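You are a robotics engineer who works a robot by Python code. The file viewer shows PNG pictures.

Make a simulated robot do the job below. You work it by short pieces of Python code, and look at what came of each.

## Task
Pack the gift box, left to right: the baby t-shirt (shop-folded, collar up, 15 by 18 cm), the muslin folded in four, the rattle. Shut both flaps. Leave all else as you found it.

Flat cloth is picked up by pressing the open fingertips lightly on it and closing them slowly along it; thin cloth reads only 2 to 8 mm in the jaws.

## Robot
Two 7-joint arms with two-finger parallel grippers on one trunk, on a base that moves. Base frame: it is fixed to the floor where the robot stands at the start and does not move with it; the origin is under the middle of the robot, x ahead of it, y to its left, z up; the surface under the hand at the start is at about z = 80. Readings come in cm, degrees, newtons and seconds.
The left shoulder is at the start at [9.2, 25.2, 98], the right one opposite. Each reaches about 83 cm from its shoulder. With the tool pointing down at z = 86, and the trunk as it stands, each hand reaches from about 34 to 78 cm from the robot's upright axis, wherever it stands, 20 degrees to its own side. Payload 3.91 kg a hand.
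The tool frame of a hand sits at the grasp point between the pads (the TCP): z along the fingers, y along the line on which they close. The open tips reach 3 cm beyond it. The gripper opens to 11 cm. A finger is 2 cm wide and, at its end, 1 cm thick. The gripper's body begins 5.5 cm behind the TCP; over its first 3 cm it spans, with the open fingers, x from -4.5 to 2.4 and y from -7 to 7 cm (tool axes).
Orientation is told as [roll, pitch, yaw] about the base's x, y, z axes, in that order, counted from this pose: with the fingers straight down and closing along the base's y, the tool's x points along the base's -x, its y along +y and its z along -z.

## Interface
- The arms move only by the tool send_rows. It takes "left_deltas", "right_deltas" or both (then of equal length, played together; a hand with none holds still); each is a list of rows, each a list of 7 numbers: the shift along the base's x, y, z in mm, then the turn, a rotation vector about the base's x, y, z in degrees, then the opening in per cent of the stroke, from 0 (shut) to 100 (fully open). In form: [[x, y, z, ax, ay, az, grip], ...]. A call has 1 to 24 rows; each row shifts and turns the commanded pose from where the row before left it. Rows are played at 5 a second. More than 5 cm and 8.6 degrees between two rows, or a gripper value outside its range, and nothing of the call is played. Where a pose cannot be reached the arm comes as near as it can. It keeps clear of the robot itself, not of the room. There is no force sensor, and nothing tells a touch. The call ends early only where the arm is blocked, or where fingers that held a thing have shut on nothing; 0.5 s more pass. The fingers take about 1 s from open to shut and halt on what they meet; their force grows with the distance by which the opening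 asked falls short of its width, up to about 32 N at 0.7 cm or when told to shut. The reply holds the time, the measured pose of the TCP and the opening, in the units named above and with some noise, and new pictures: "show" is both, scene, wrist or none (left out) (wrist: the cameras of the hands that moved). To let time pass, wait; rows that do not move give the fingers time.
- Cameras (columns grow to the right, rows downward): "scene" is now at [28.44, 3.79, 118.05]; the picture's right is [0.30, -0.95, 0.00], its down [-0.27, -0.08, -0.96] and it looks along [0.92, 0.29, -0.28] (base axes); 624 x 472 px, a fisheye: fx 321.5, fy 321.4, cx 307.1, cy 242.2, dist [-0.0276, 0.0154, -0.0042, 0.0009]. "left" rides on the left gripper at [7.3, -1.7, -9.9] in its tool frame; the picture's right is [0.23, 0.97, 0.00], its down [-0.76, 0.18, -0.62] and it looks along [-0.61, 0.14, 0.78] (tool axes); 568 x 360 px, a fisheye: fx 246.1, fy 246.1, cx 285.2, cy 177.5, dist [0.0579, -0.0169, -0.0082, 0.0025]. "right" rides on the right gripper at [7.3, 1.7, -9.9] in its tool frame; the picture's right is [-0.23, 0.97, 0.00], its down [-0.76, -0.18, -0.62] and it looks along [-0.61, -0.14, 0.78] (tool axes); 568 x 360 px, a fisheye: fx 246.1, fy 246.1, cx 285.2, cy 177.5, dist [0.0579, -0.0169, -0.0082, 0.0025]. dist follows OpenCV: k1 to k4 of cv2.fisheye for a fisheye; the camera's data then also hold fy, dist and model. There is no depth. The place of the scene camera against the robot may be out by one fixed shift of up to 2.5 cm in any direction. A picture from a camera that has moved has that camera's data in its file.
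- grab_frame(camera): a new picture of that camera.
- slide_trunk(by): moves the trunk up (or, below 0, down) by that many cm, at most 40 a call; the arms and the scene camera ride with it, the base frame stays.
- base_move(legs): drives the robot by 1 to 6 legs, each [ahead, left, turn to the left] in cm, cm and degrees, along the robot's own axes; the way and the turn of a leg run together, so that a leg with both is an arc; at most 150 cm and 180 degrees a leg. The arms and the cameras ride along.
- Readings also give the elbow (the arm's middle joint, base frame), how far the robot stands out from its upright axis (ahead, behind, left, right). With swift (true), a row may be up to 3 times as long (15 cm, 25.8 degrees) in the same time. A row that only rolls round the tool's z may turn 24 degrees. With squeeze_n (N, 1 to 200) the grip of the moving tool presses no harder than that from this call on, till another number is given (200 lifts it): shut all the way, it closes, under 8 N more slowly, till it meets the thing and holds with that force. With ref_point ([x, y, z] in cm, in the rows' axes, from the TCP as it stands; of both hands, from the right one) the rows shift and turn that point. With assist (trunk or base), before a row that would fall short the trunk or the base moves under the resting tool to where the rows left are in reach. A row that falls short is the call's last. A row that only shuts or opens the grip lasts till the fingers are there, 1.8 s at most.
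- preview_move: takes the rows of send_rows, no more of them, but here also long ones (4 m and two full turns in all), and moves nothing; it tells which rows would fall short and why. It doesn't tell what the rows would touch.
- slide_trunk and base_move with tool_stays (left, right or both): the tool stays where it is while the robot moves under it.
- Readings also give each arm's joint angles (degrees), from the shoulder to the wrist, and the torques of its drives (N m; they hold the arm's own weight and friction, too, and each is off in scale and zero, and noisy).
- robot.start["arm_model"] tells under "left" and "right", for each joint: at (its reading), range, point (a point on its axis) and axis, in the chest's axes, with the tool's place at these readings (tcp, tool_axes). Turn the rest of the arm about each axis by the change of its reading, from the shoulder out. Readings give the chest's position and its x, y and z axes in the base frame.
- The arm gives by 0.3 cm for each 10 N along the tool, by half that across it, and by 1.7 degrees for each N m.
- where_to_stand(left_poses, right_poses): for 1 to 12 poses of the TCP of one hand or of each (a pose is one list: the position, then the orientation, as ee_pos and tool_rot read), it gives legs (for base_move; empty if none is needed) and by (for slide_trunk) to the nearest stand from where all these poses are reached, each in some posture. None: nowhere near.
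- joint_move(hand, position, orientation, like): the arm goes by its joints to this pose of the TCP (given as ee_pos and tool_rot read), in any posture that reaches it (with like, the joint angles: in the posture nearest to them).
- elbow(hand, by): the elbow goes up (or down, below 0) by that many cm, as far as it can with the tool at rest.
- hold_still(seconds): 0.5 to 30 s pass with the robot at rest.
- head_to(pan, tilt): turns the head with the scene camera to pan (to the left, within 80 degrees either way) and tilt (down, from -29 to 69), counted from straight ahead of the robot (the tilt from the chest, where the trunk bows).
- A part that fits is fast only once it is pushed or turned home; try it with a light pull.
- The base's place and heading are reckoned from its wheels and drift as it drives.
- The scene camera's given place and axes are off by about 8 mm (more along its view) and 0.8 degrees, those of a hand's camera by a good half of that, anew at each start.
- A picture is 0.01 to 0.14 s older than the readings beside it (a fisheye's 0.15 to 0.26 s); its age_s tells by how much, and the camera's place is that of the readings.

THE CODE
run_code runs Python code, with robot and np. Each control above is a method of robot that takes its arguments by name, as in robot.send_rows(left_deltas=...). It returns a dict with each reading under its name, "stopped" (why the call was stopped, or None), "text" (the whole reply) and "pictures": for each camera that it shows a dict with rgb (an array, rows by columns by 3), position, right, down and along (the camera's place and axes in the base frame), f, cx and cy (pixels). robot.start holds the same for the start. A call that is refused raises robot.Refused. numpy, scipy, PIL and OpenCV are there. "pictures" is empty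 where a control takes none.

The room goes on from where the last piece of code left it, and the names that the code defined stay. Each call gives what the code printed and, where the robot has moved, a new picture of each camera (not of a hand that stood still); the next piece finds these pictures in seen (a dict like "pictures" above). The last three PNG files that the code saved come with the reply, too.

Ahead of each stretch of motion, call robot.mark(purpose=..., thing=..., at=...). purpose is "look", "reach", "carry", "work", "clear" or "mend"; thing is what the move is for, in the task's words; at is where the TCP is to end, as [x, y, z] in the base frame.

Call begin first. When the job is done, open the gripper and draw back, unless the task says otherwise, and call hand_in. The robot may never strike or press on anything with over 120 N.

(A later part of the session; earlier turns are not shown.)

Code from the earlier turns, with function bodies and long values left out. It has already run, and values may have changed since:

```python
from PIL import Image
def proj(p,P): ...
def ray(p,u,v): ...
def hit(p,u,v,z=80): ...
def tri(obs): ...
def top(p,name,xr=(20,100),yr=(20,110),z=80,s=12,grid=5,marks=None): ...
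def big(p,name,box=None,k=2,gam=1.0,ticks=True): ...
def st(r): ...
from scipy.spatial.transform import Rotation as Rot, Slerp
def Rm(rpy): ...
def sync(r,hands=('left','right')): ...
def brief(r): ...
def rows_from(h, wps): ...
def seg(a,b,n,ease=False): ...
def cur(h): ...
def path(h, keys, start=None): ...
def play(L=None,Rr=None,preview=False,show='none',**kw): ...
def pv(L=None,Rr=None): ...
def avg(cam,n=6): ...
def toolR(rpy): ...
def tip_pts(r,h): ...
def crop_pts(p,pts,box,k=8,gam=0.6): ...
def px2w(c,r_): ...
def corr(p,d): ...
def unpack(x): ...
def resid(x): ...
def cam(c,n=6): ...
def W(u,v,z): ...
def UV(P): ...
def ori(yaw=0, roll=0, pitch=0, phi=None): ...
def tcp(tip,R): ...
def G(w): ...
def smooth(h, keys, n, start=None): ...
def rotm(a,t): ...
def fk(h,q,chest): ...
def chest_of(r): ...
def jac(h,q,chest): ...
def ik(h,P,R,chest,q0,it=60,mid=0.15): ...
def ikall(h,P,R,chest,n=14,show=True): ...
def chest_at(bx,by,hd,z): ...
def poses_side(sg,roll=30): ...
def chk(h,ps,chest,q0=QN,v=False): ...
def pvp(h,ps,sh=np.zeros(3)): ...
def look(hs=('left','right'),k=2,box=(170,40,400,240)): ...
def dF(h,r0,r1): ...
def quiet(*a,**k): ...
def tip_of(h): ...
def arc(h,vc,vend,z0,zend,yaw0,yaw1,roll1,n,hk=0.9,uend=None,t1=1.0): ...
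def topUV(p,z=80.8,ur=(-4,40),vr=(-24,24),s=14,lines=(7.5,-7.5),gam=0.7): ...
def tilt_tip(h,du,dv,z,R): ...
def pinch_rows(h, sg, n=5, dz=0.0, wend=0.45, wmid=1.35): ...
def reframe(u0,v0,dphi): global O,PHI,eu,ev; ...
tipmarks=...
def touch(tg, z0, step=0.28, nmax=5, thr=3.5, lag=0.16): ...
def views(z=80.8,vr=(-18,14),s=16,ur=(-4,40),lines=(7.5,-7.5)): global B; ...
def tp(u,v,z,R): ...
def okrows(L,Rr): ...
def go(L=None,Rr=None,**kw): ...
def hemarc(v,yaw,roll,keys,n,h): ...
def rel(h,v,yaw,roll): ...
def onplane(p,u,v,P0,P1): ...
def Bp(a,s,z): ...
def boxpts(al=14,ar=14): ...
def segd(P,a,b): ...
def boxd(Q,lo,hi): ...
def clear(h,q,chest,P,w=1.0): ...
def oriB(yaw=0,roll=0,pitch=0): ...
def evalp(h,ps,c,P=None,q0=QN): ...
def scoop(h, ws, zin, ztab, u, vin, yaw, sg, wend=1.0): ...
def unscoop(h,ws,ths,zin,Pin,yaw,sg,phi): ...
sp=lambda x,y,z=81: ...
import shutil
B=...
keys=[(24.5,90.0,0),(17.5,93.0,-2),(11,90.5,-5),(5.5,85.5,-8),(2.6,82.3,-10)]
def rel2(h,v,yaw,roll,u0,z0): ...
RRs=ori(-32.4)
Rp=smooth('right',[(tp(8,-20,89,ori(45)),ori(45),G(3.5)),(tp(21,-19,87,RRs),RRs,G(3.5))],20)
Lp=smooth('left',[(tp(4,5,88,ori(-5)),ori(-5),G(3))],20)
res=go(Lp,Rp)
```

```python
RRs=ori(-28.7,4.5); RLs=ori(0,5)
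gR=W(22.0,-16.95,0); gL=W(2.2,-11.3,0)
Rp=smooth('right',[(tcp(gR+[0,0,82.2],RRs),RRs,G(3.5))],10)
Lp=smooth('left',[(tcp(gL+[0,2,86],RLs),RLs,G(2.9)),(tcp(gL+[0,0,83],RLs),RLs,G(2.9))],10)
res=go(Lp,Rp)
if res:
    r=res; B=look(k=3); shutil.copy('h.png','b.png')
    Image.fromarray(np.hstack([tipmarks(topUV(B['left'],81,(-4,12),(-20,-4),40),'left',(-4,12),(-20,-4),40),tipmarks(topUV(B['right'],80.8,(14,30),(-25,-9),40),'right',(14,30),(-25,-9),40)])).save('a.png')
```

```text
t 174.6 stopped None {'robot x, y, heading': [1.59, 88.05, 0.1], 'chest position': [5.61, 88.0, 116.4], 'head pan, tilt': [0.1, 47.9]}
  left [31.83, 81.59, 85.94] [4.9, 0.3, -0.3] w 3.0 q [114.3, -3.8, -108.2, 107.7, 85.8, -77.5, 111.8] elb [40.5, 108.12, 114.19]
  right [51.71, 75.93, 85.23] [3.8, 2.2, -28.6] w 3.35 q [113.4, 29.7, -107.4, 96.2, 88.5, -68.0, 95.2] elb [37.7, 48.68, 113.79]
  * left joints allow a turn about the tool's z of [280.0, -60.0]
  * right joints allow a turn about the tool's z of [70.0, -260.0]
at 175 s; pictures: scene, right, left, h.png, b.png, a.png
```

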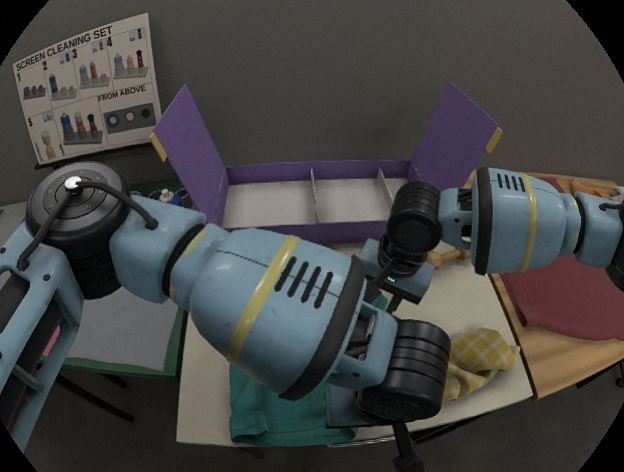

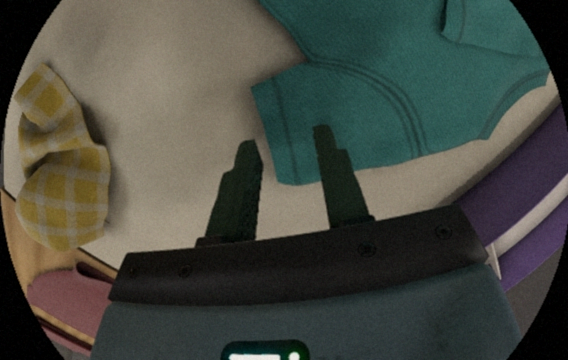

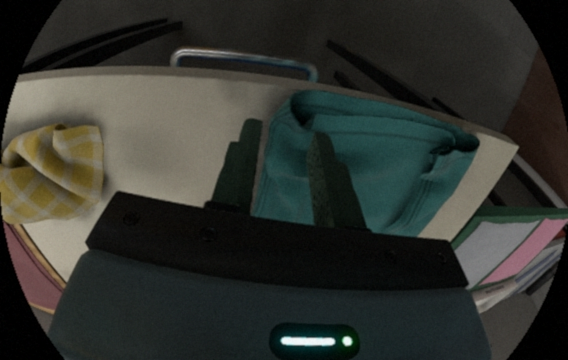

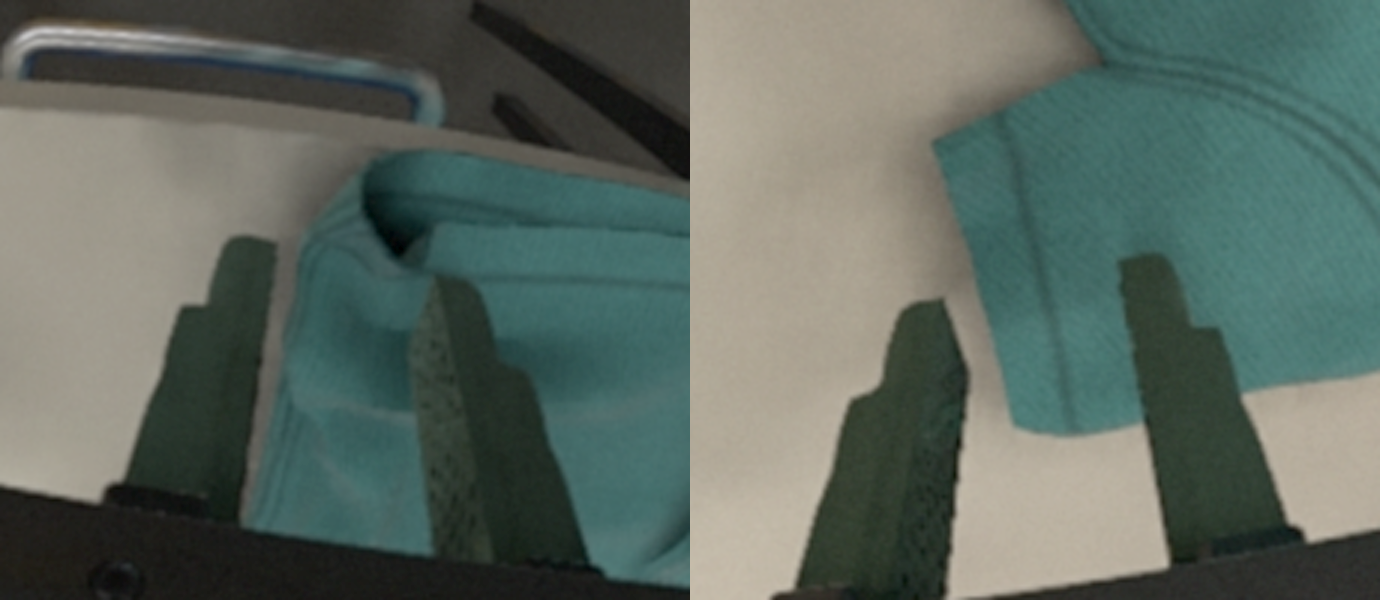

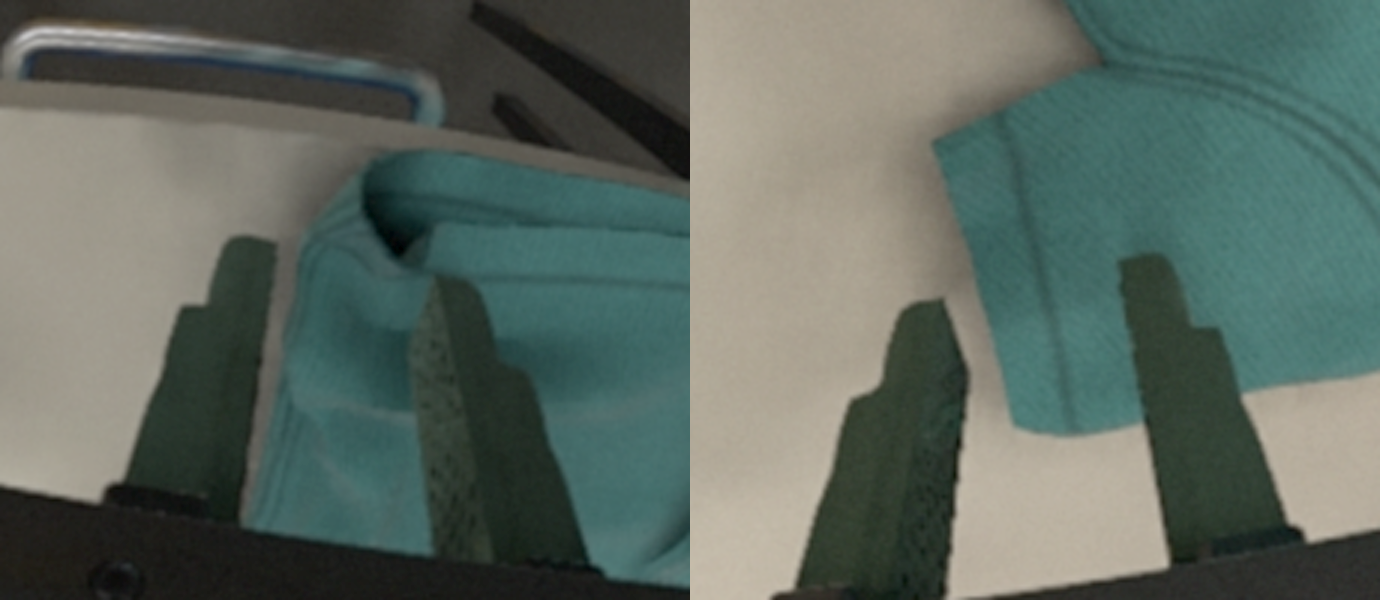

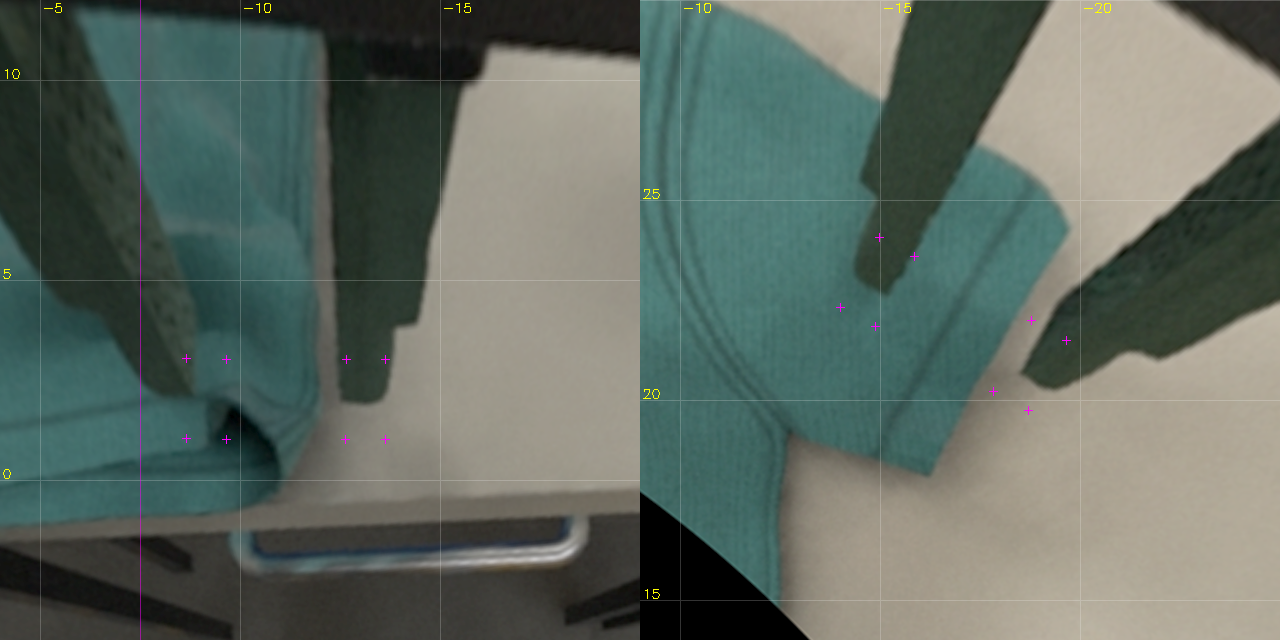

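```python
gL=W(3.0,-11.15,0); gR=W(22.05,-16.85,0)
r,ok=touch({'left':(gL,RLs),'right':(gR,RRs)},{'left':80.95,'right':80.75},step=0.3)
def scoop2(h,ws,dz,yaw,sg,wend=0.45):
    # closes from the present pose; the inner pad's edge stays, the sweeping finger keeps to the table. sg=+1: sweeping finger on the tool's +y side
    p,R,g=cur(h); w0=g*0.11; tip=tip_of(h); Pin=tip-sg*R.apply([0,w0/2,0]); ay=R.apply([0,1,0])
    ztab=Pin[2]-(w0+0.8)*abs(ay[2]); hd=np.degrees(np.arctan2(-ay[0],ay[1])); out=[]
    for w in ws:
        we=max(w,wend); zi=Pin[2]+dz*(w0-we)/(w0-wend); th=np.degrees(np.arcsin(np.clip((zi-ztab)/(we+0.8),0,0.5)))
        Rn=ori(0,-sg*th,phi=hd); out.append((tcp(np.r_[Pin[:2],zi]+sg*Rn.apply([0,we/2,0]),Rn),Rn,G(w)))
    return out+[(out[-1][0]+[0,0,0.01],out[-1][1],0),(out[-1][0]+[0,0,0.02],out[-1][1],0)]
if ok:
    robot.mark(purpose="work",thing="the baby t-shirt: fold the right side in again",at=tp(22.8,-0.4,82.8,ori(30,-22)).tolist())
    res=go(scoop2('left',[2.5,2.1,1.7,1.35,0],0.03,0,-1),scoop2('right',[2.95,2.4,1.85,1.35,0],0.03,0,-1))
    if res: r=res
views(z=80.6,vr=(-22,12),s=15); B.update(look(k=3))
```

```text
left 80.65 -0.02 [0.3 0.2 0.5]
right 80.45 0.06 [-0.2 -0.1  0.7]
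left 80.35 0.14 [0.4 0.6 4.5]
right 80.15 0.15 [0.5 0.1 1.1]
left 80.35 0.14 [1.  0.4 4.5]
right 79.85 0.45 [-1.2 -2.1  9.5]
t 178.2 stopped None {'robot x, y, heading': [1.59, 88.04, 0.1], 'chest position': [5.52, 87.93, 116.35], 'head pan, tilt': [0.1, 47.9]}
  left [32.57, 82.02, 83.51] [15.9, -0.2, -0.1] w 0.35 q [113.2, -10.0, -112.4, 98.9, 89.8, -83.5, 109.1] elb [39.69, 104.61, 113.31]
  right [51.96, 76.55, 83.33] [14.6, -0.3, -29.1] w 0.53 q [110.2, 33.8, -107.6, 100.7, 79.2, -56.6, 99.1] elb [36.38, 46.61, 112.09]
  * left joints allow a turn about the tool's z of [280.0, -60.0]
  * right joints allow a turn about the tool's z of [70.0, -270.0]
at 178 s; pictures: scene, right, left, a.png, h.png
```

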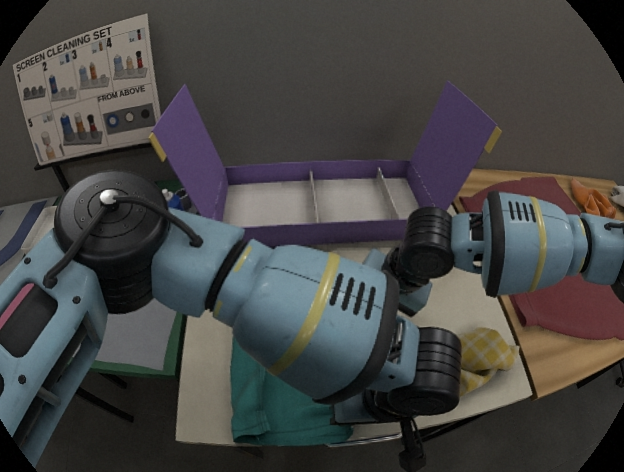

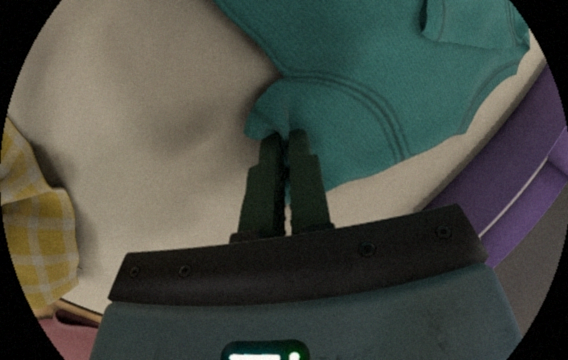

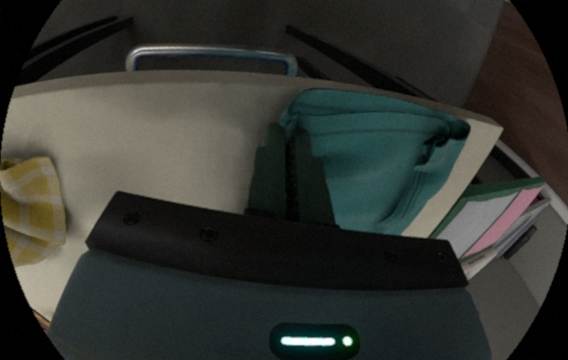

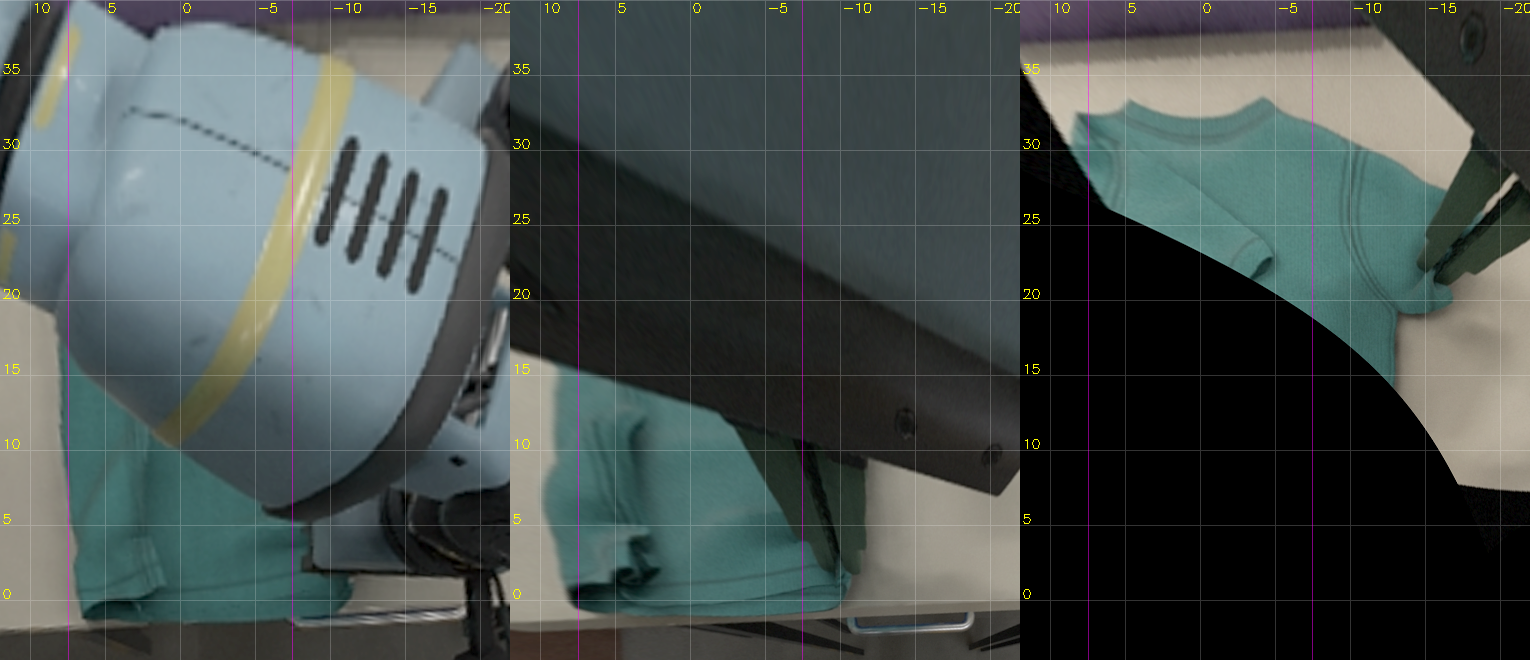

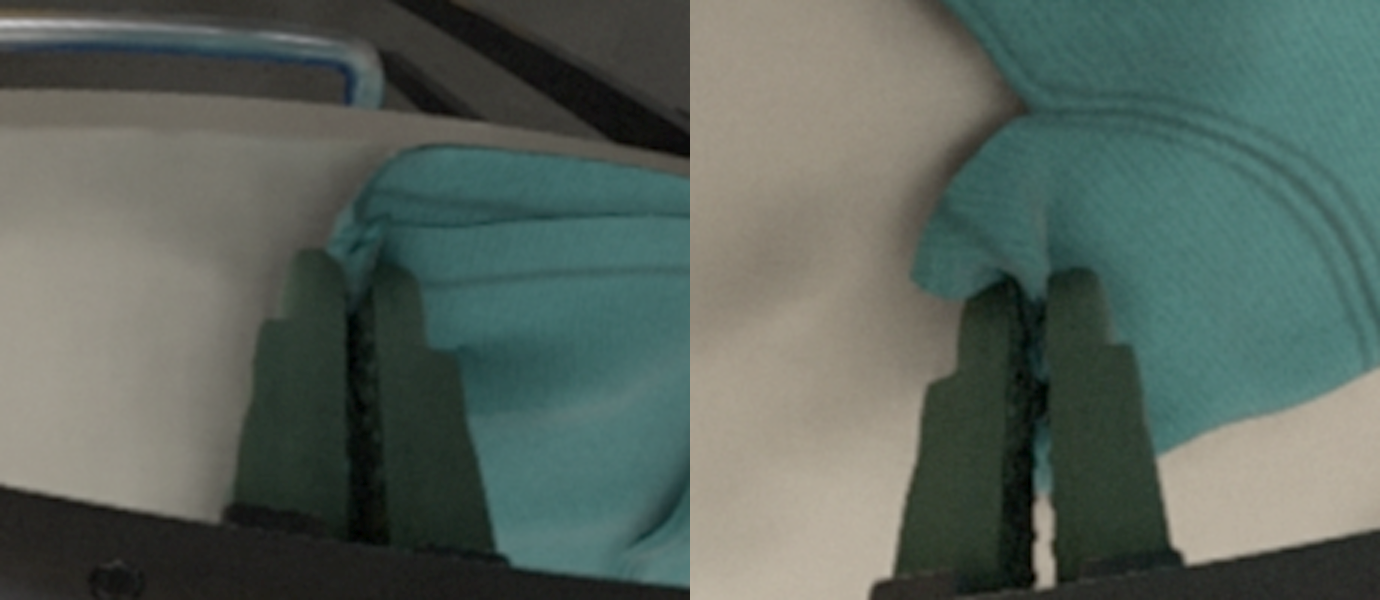

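```python
def arc2(h,vc,vend,z0,zend,Rend,n,hk=0.8,uend=None):
    u0,v0=UV(tip_of(h)); L=abs(v0-vc); out=[]; sl=Slerp([0,1],Rot.concatenate([cur(h)[1],Rend]))
    for i in range(1,n+1):
        s=i/n; s=0.6*s+0.4*(3*s*s-2*s**3); th=np.pi*s
        v=(v0+vend)/2+(v0-vend)/2*np.cos(th); z=z0+hk*L*np.sin(th)+(zend-z0)*s
        u=u0 if uend is None else u0+(uend-u0)*s
        R=sl(s); out.append((tcp(W(u,v,z),R),R,0))
    return out
print(UV(tip_of('left')),UV(tip_of('right')))
Ra=ori(28.7,-22); La=ori(0,-25)
res=go(arc2('left',-7.3,-4.9,80.6,82.1,La,18,hk=0.8,uend=2.3),arc2('right',-7.3,-1.3,80.45,83.2,Ra,18,hk=0.85))
if res: r=res; views(z=80.9,vr=(-16,14),s=16)
```

```text
[ 3.   -9.92] [ 22.79 -15.51]
t 182.3 stopped None {'robot x, y, heading': [1.59, 88.05, 0.1], 'chest position': [5.62, 87.99, 116.36], 'head pan, tilt': [0.1, 47.9]}
  left [31.93, 89.46, 84.75] [-25.1, 0.1, 0.1] w 0.33 q [107.1, 28.7, -111.0, 131.0, 59.4, -52.5, 110.2] elb [37.59, 126.68, 110.3]
  right [52.45, 92.97, 86.09] [-19.6, 10.4, 26.8] w 0.45 q [112.4, -15.0, -112.0, 54.2, 92.7, -92.0, 40.5] elb [38.7, 74.1, 113.0]
  * left joints allow a turn about the tool's z of [350.0, -110.0]
  * right joints allow a turn about the tool's z of [130.0, -210.0]
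at 182 s; pictures: scene, right, left, h.png, a.png
```

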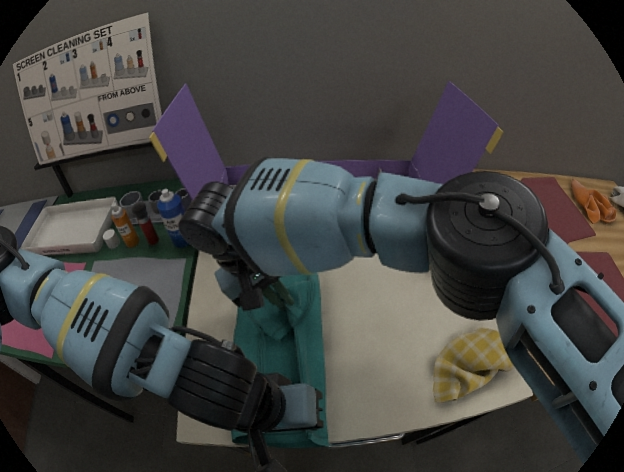

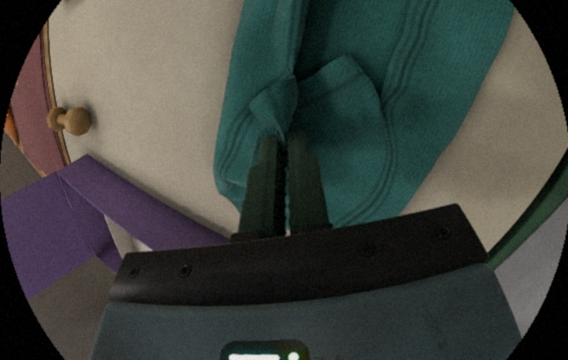

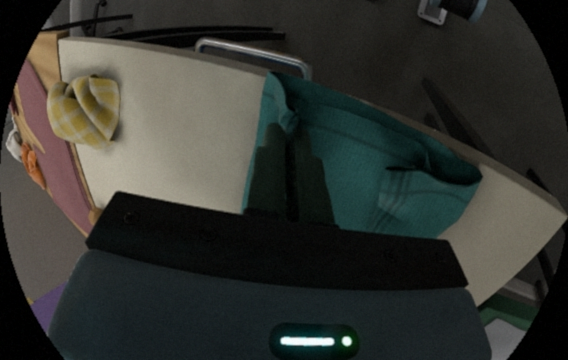

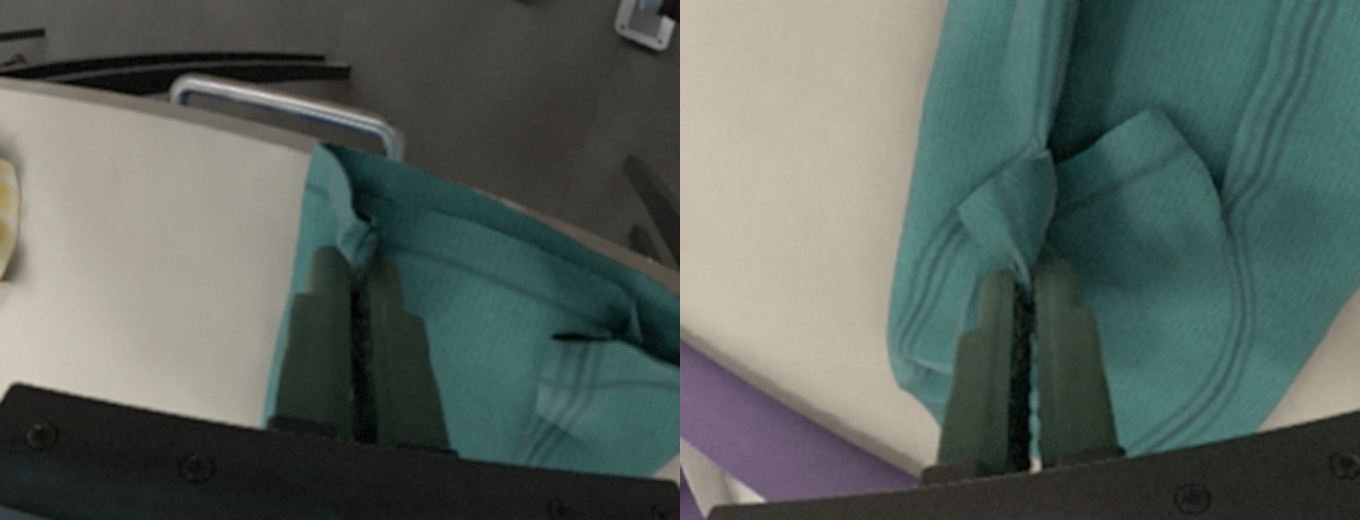

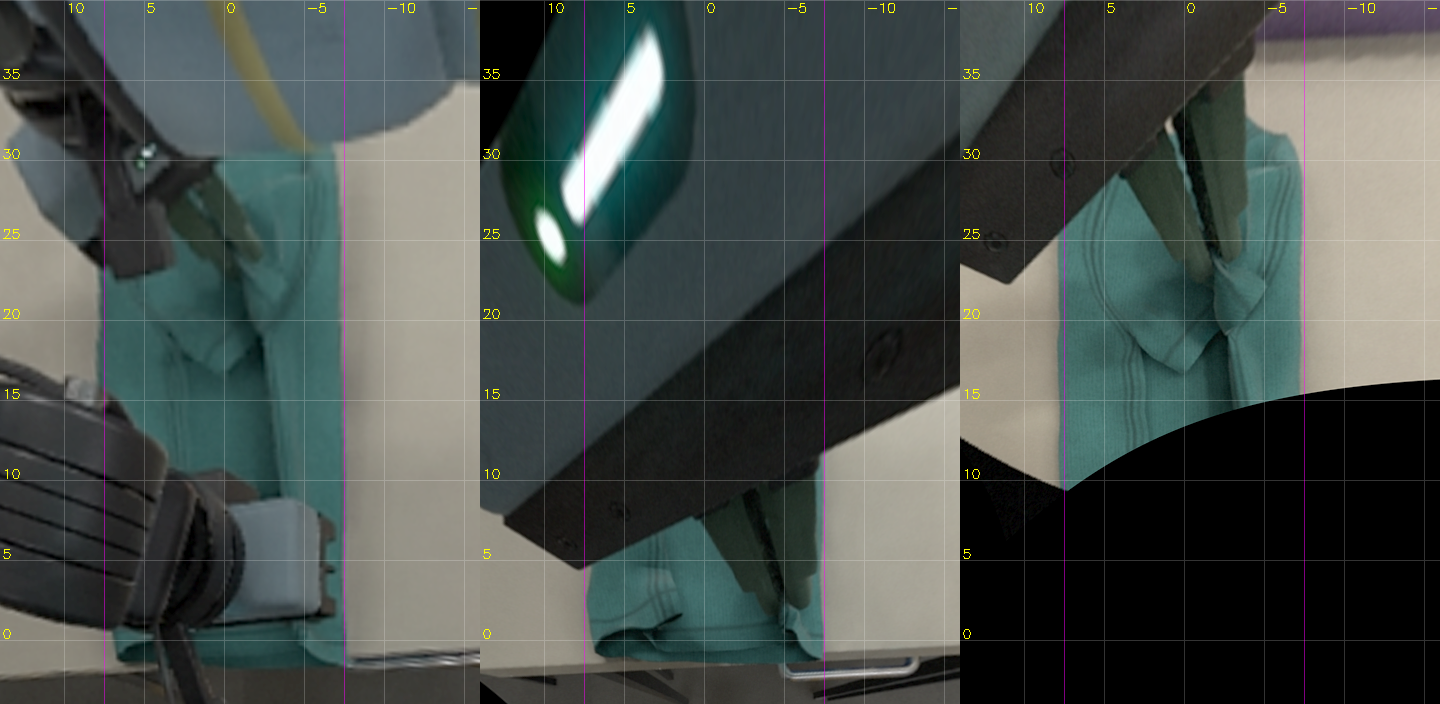

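```python
Rb=ori(28.7,-15); Rc=ori(28.7,0); Lb=ori(0,-18); Lc=ori(0,0)
Rp=path('right',[(tp(22.6,-0.9,82.8,Ra),Ra,0,2),(tp(22.4,-0.4,82.7,Rb),Rb,G(1.4),1),(tp(21.8,0.6,82.6,Rc),Rc,G(2.6),3),(tp(19.8,4.6,82.6,Rc),Rc,None,5),(tp(19.2,5.6,85,Rc),Rc,None,2)])
Lp=path('left',[(tp(2.2,-4.4,81.9,La),La,0,2),(tp(2.2,-3.9,82.0,Lb),Lb,G(1.4),1),(tp(2.2,-2.7,82.1,Lc),Lc,G(3.2),3),(tp(2.2,-1.0,82.7,Lc),Lc,None,5),(tp(2.2,0,85.5,Lc),Lc,None,2)])
res=go(Lp,Rp)
if res: r=res; views(z=80.9,vr=(-16,14),s=16)
```

```text
t 185.4 stopped None {'robot x, y, heading': [1.59, 88.05, 0.1], 'chest position': [5.66, 88.01, 116.26], 'head pan, tilt': [0.1, 47.9]}
  left [31.81, 93.05, 88.43] [-0.2, -0.1, 0.0] w 3.17 q [119.4, 19.1, -110.1, 130.2, 80.6, -73.0, 111.9] elb [39.91, 121.4, 116.78]
  right [48.87, 98.73, 87.98] [0.1, 0.2, 28.7] w 2.6 q [114.4, -7.7, -104.7, 71.2, 94.4, -76.0, 49.7] elb [39.99, 70.1, 114.2]
  * left joints allow a turn about the tool's z of [280.0, -60.0]
  * right joints allow a turn about the tool's z of [120.0, -220.0]
at 185 s; pictures: scene, right, left, h.png, a.png
```

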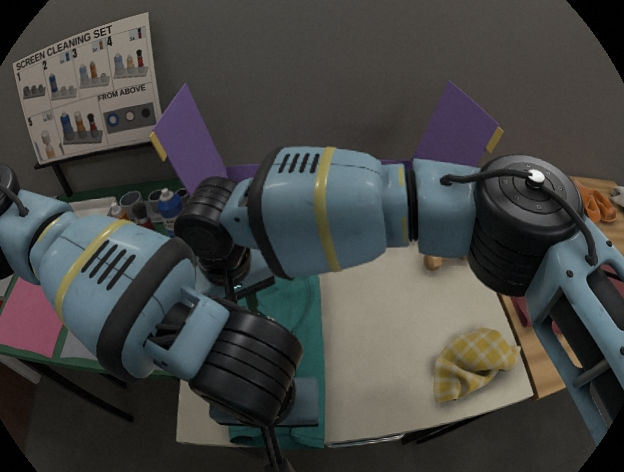

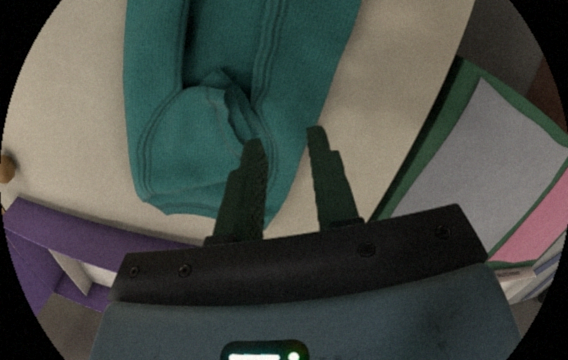

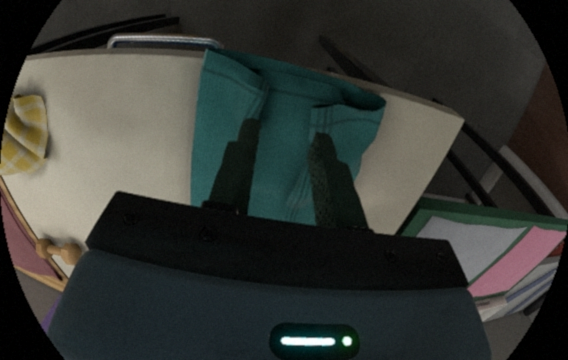

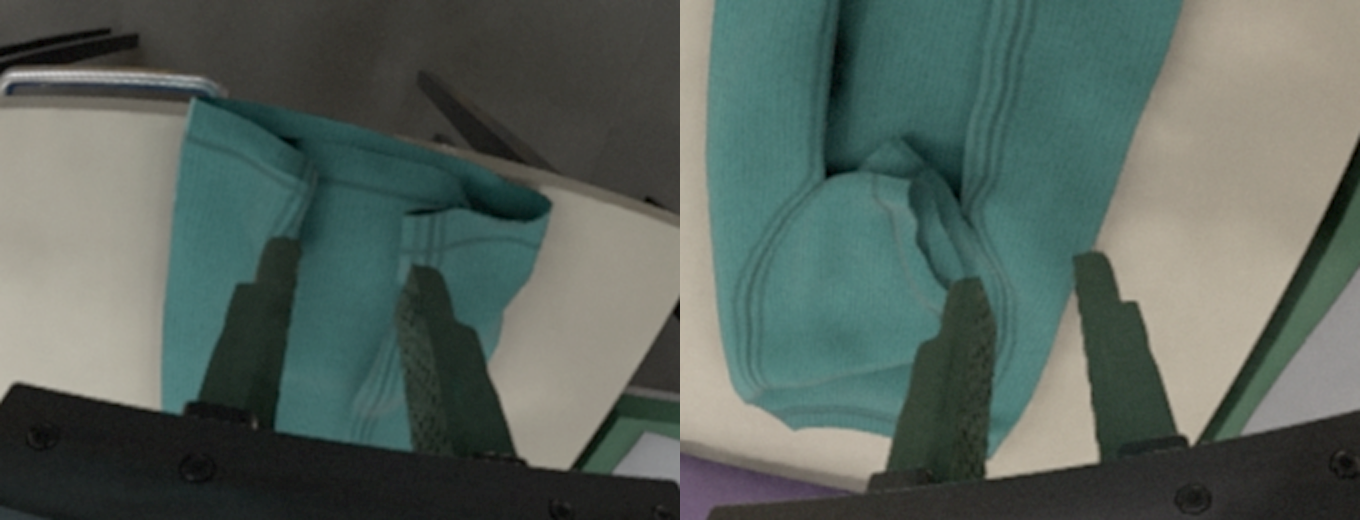

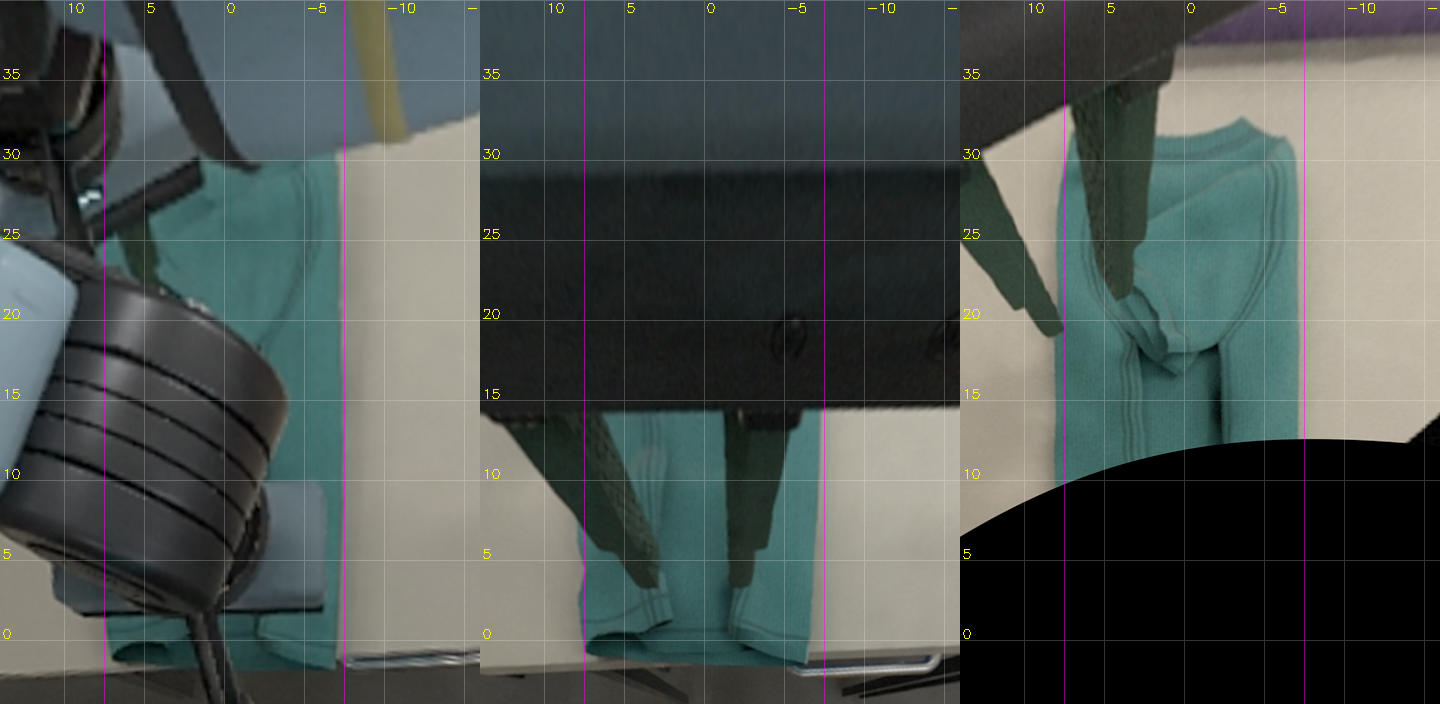

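```python
Ly=ori(-90,-7,-4); Ry=ori(90,7,-4)
Lp=smooth('left',[(tp(2.5,7,86.5,ori(-55,-4)),ori(-55,-4),G(3.5)),(tp(0.9,5.2,83.2,Ly),Ly,G(3.5))],17)
Rp=smooth('right',[(tp(14,-3,88,ori(55)),ori(55),G(3)),(tp(3,-8,86,Ry),Ry,G(3.5)),(tp(0.9,-4.8,83,Ry),Ry,G(3.5))],17)
robot.mark(purpose="reach",thing="the baby t-shirt's hem",at=Rp[-1][0].tolist())
res=go(Lp,Rp)
if res:
    r=res; B=look(k=3)
    Image.fromarray(np.hstack([tipmarks(topUV(B[h],80.6,(-5,11),(-10,10),35),h,(-5,11),(-10,10),35) for h in('left','right')])).save('a.png')
```

```text
t 189.3 stopped None {'robot x, y, heading': [1.59, 88.05, 0.1], 'chest position': [5.64, 88.02, 116.3], 'head pan, tilt': [0.1, 47.9]}
  left [30.24, 98.61, 86.1] [4.0, -6.8, -90.3] w 3.48 q [122.7, 29.8, -122.8, 141.5, 63.4, -62.6, 26.7] elb [37.6, 127.51, 117.79]
  right [30.34, 87.95, 86.03] [-4.0, -6.8, 90.6] w 3.5 q [114.7, 12.0, -111.2, 128.6, 68.9, -69.7, 30.5] elb [40.5, 58.59, 114.13]
  * left joints allow a turn about the tool's z of [220.0, -180.0]
  * right joints allow a turn about the tool's z of [170.0, -220.0]
at 189 s; pictures: scene, right, left, h.png, a.png
```

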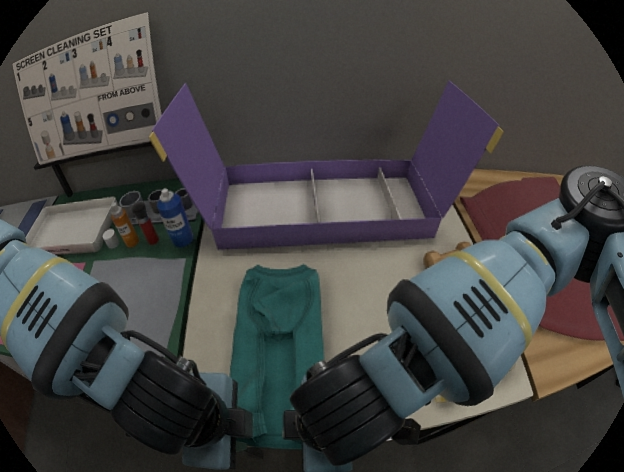

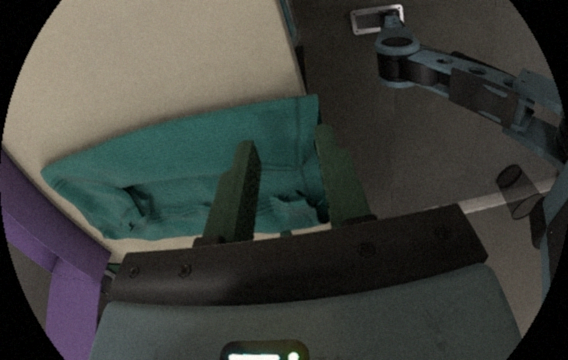

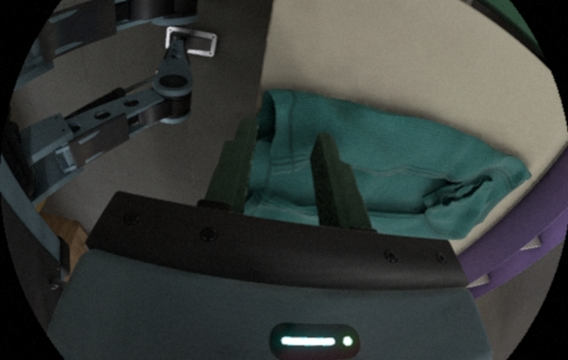

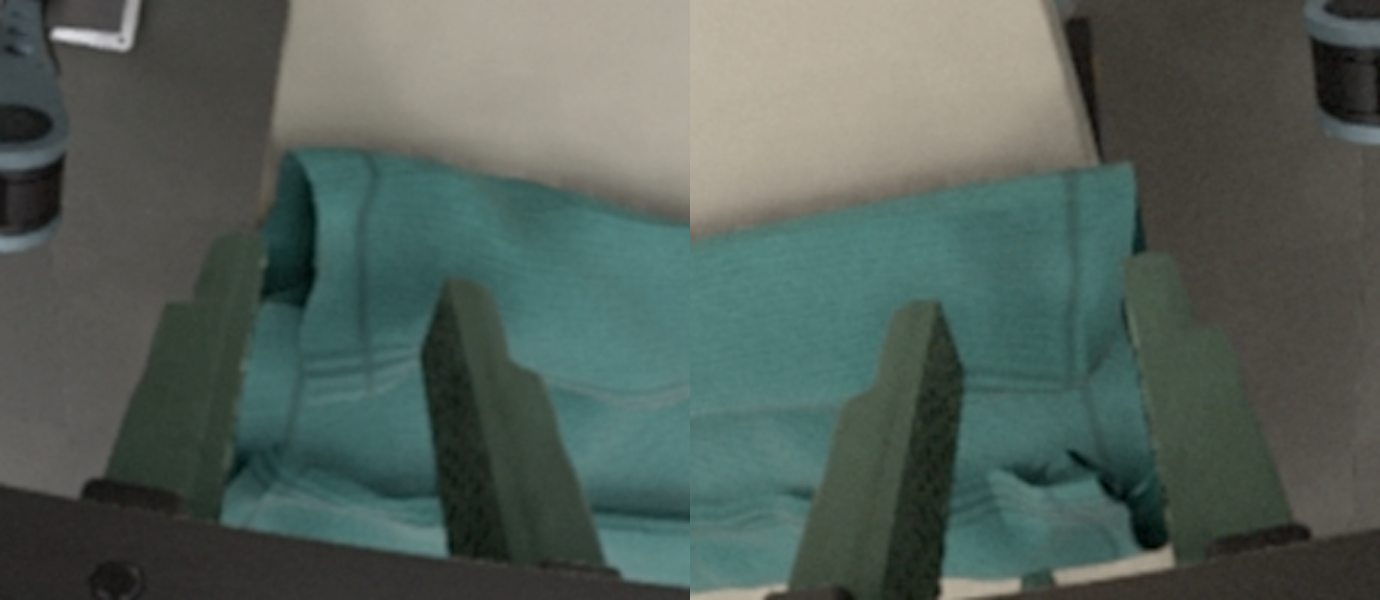

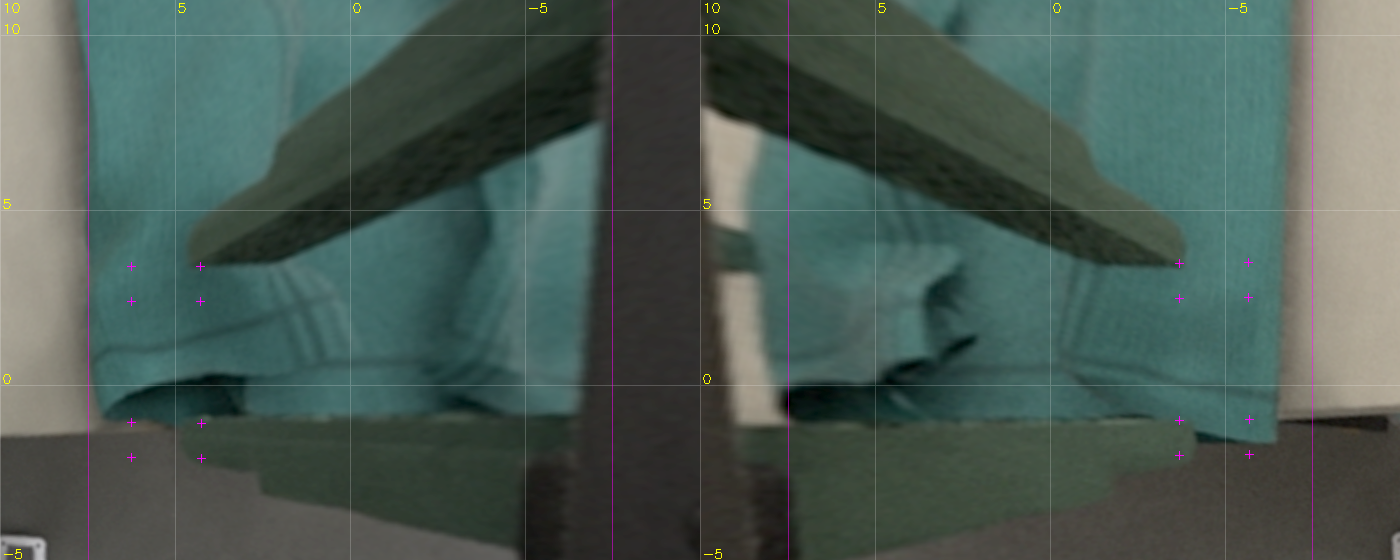

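```python
r,ok=touch({'left':(W(1.5,5.3,0),Ly),'right':(W(1.7,-4.8,0),Ry)},{'left':81.1,'right':81.0},step=0.33)
if ok:
    robot.mark(purpose="work",thing="the baby t-shirt: fold the hem up to the shoulders",at=tp(26,-4.8,83.5,Ry).tolist())
    r=play(pinch_rows('left',-1,n=4,wend=0.45),pinch_rows('right',1,n=4,wend=0.45))
    B=look(k=3); shutil.copy('h.png','b.png')
    print(UV(tip_of('left')),UV(tip_of('right')))
    if min(r['left_gripper_width'],r['right_gripper_width'])>0.15:
        keys=[(4,83.5,-3),(7,87.8,2),(11,90.8,6),(15,91.6,9)]
        res=go(hemarc(5.4,-90,-7,keys,11,'left'),hemarc(-4.8,90,7,keys,11,'right'))
        if res: r=res; views(z=81,ur=(0,36),s=18,vr=(-13,14))
```

```text
left 80.77 -0.04 [-0.3  0.6  1.6]
right 80.67 0.04 [-0.  -0.2  0.3]
left 80.44 0.18 [0.5 0.3 5. ]
right 80.34 0.22 [-0.  -1.4  6.5]
t 192.8 stopped None {'robot x, y, heading': [1.59, 88.05, 0.1], 'chest position': [5.56, 87.99, 116.32], 'head pan, tilt': [0.1, 47.9]}
  left [32.41, 98.68, 83.62] [3.9, -7.3, -90.5] w 0.45 q [119.9, 30.6, -124.6, 136.0, 61.6, -59.5, 22.0] elb [37.39, 127.98, 116.28]
  right [32.64, 87.92, 83.51] [-3.8, -6.9, 90.6] w 0.55 q [112.9, 12.7, -113.8, 123.4, 67.5, -66.4, 25.8] elb [40.39, 58.08, 112.99]
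  * left joints allow a turn about the tool's z of [210.0, -190.0]
  * right joints allow a turn about the tool's z of [180.0, -210.0]
[3.02 5.3 ] [ 3.22 -4.8 ]
t 195.4 stopped None {'robot x, y, heading': [1.59, 88.05, 0.1], 'chest position': [5.6, 88.0, 116.44], 'head pan, tilt': [0.1, 47.9]}
  left [45.05, 98.85, 94.51] [-8.9, -7.1, -89.0] w 0.38 q [129.9, 31.9, -112.9, 108.5, 109.1, -68.2, -20.5] elb [36.51, 128.39, 122.19]
  right [45.16, 87.9, 94.64] [8.9, -7.1, 89.1] w 0.5 q [119.4, 16.6, -99.3, 97.7, 103.4, -76.1, -11.2] elb [40.02, 56.1, 117.6]
  * left joints allow a turn about the tool's z of [150.0, -210.0]
  * right joints allow a turn about the tool's z of [220.0, -160.0]
at 195 s; pictures: scene, right, left, b.png, h.png, a.png
```

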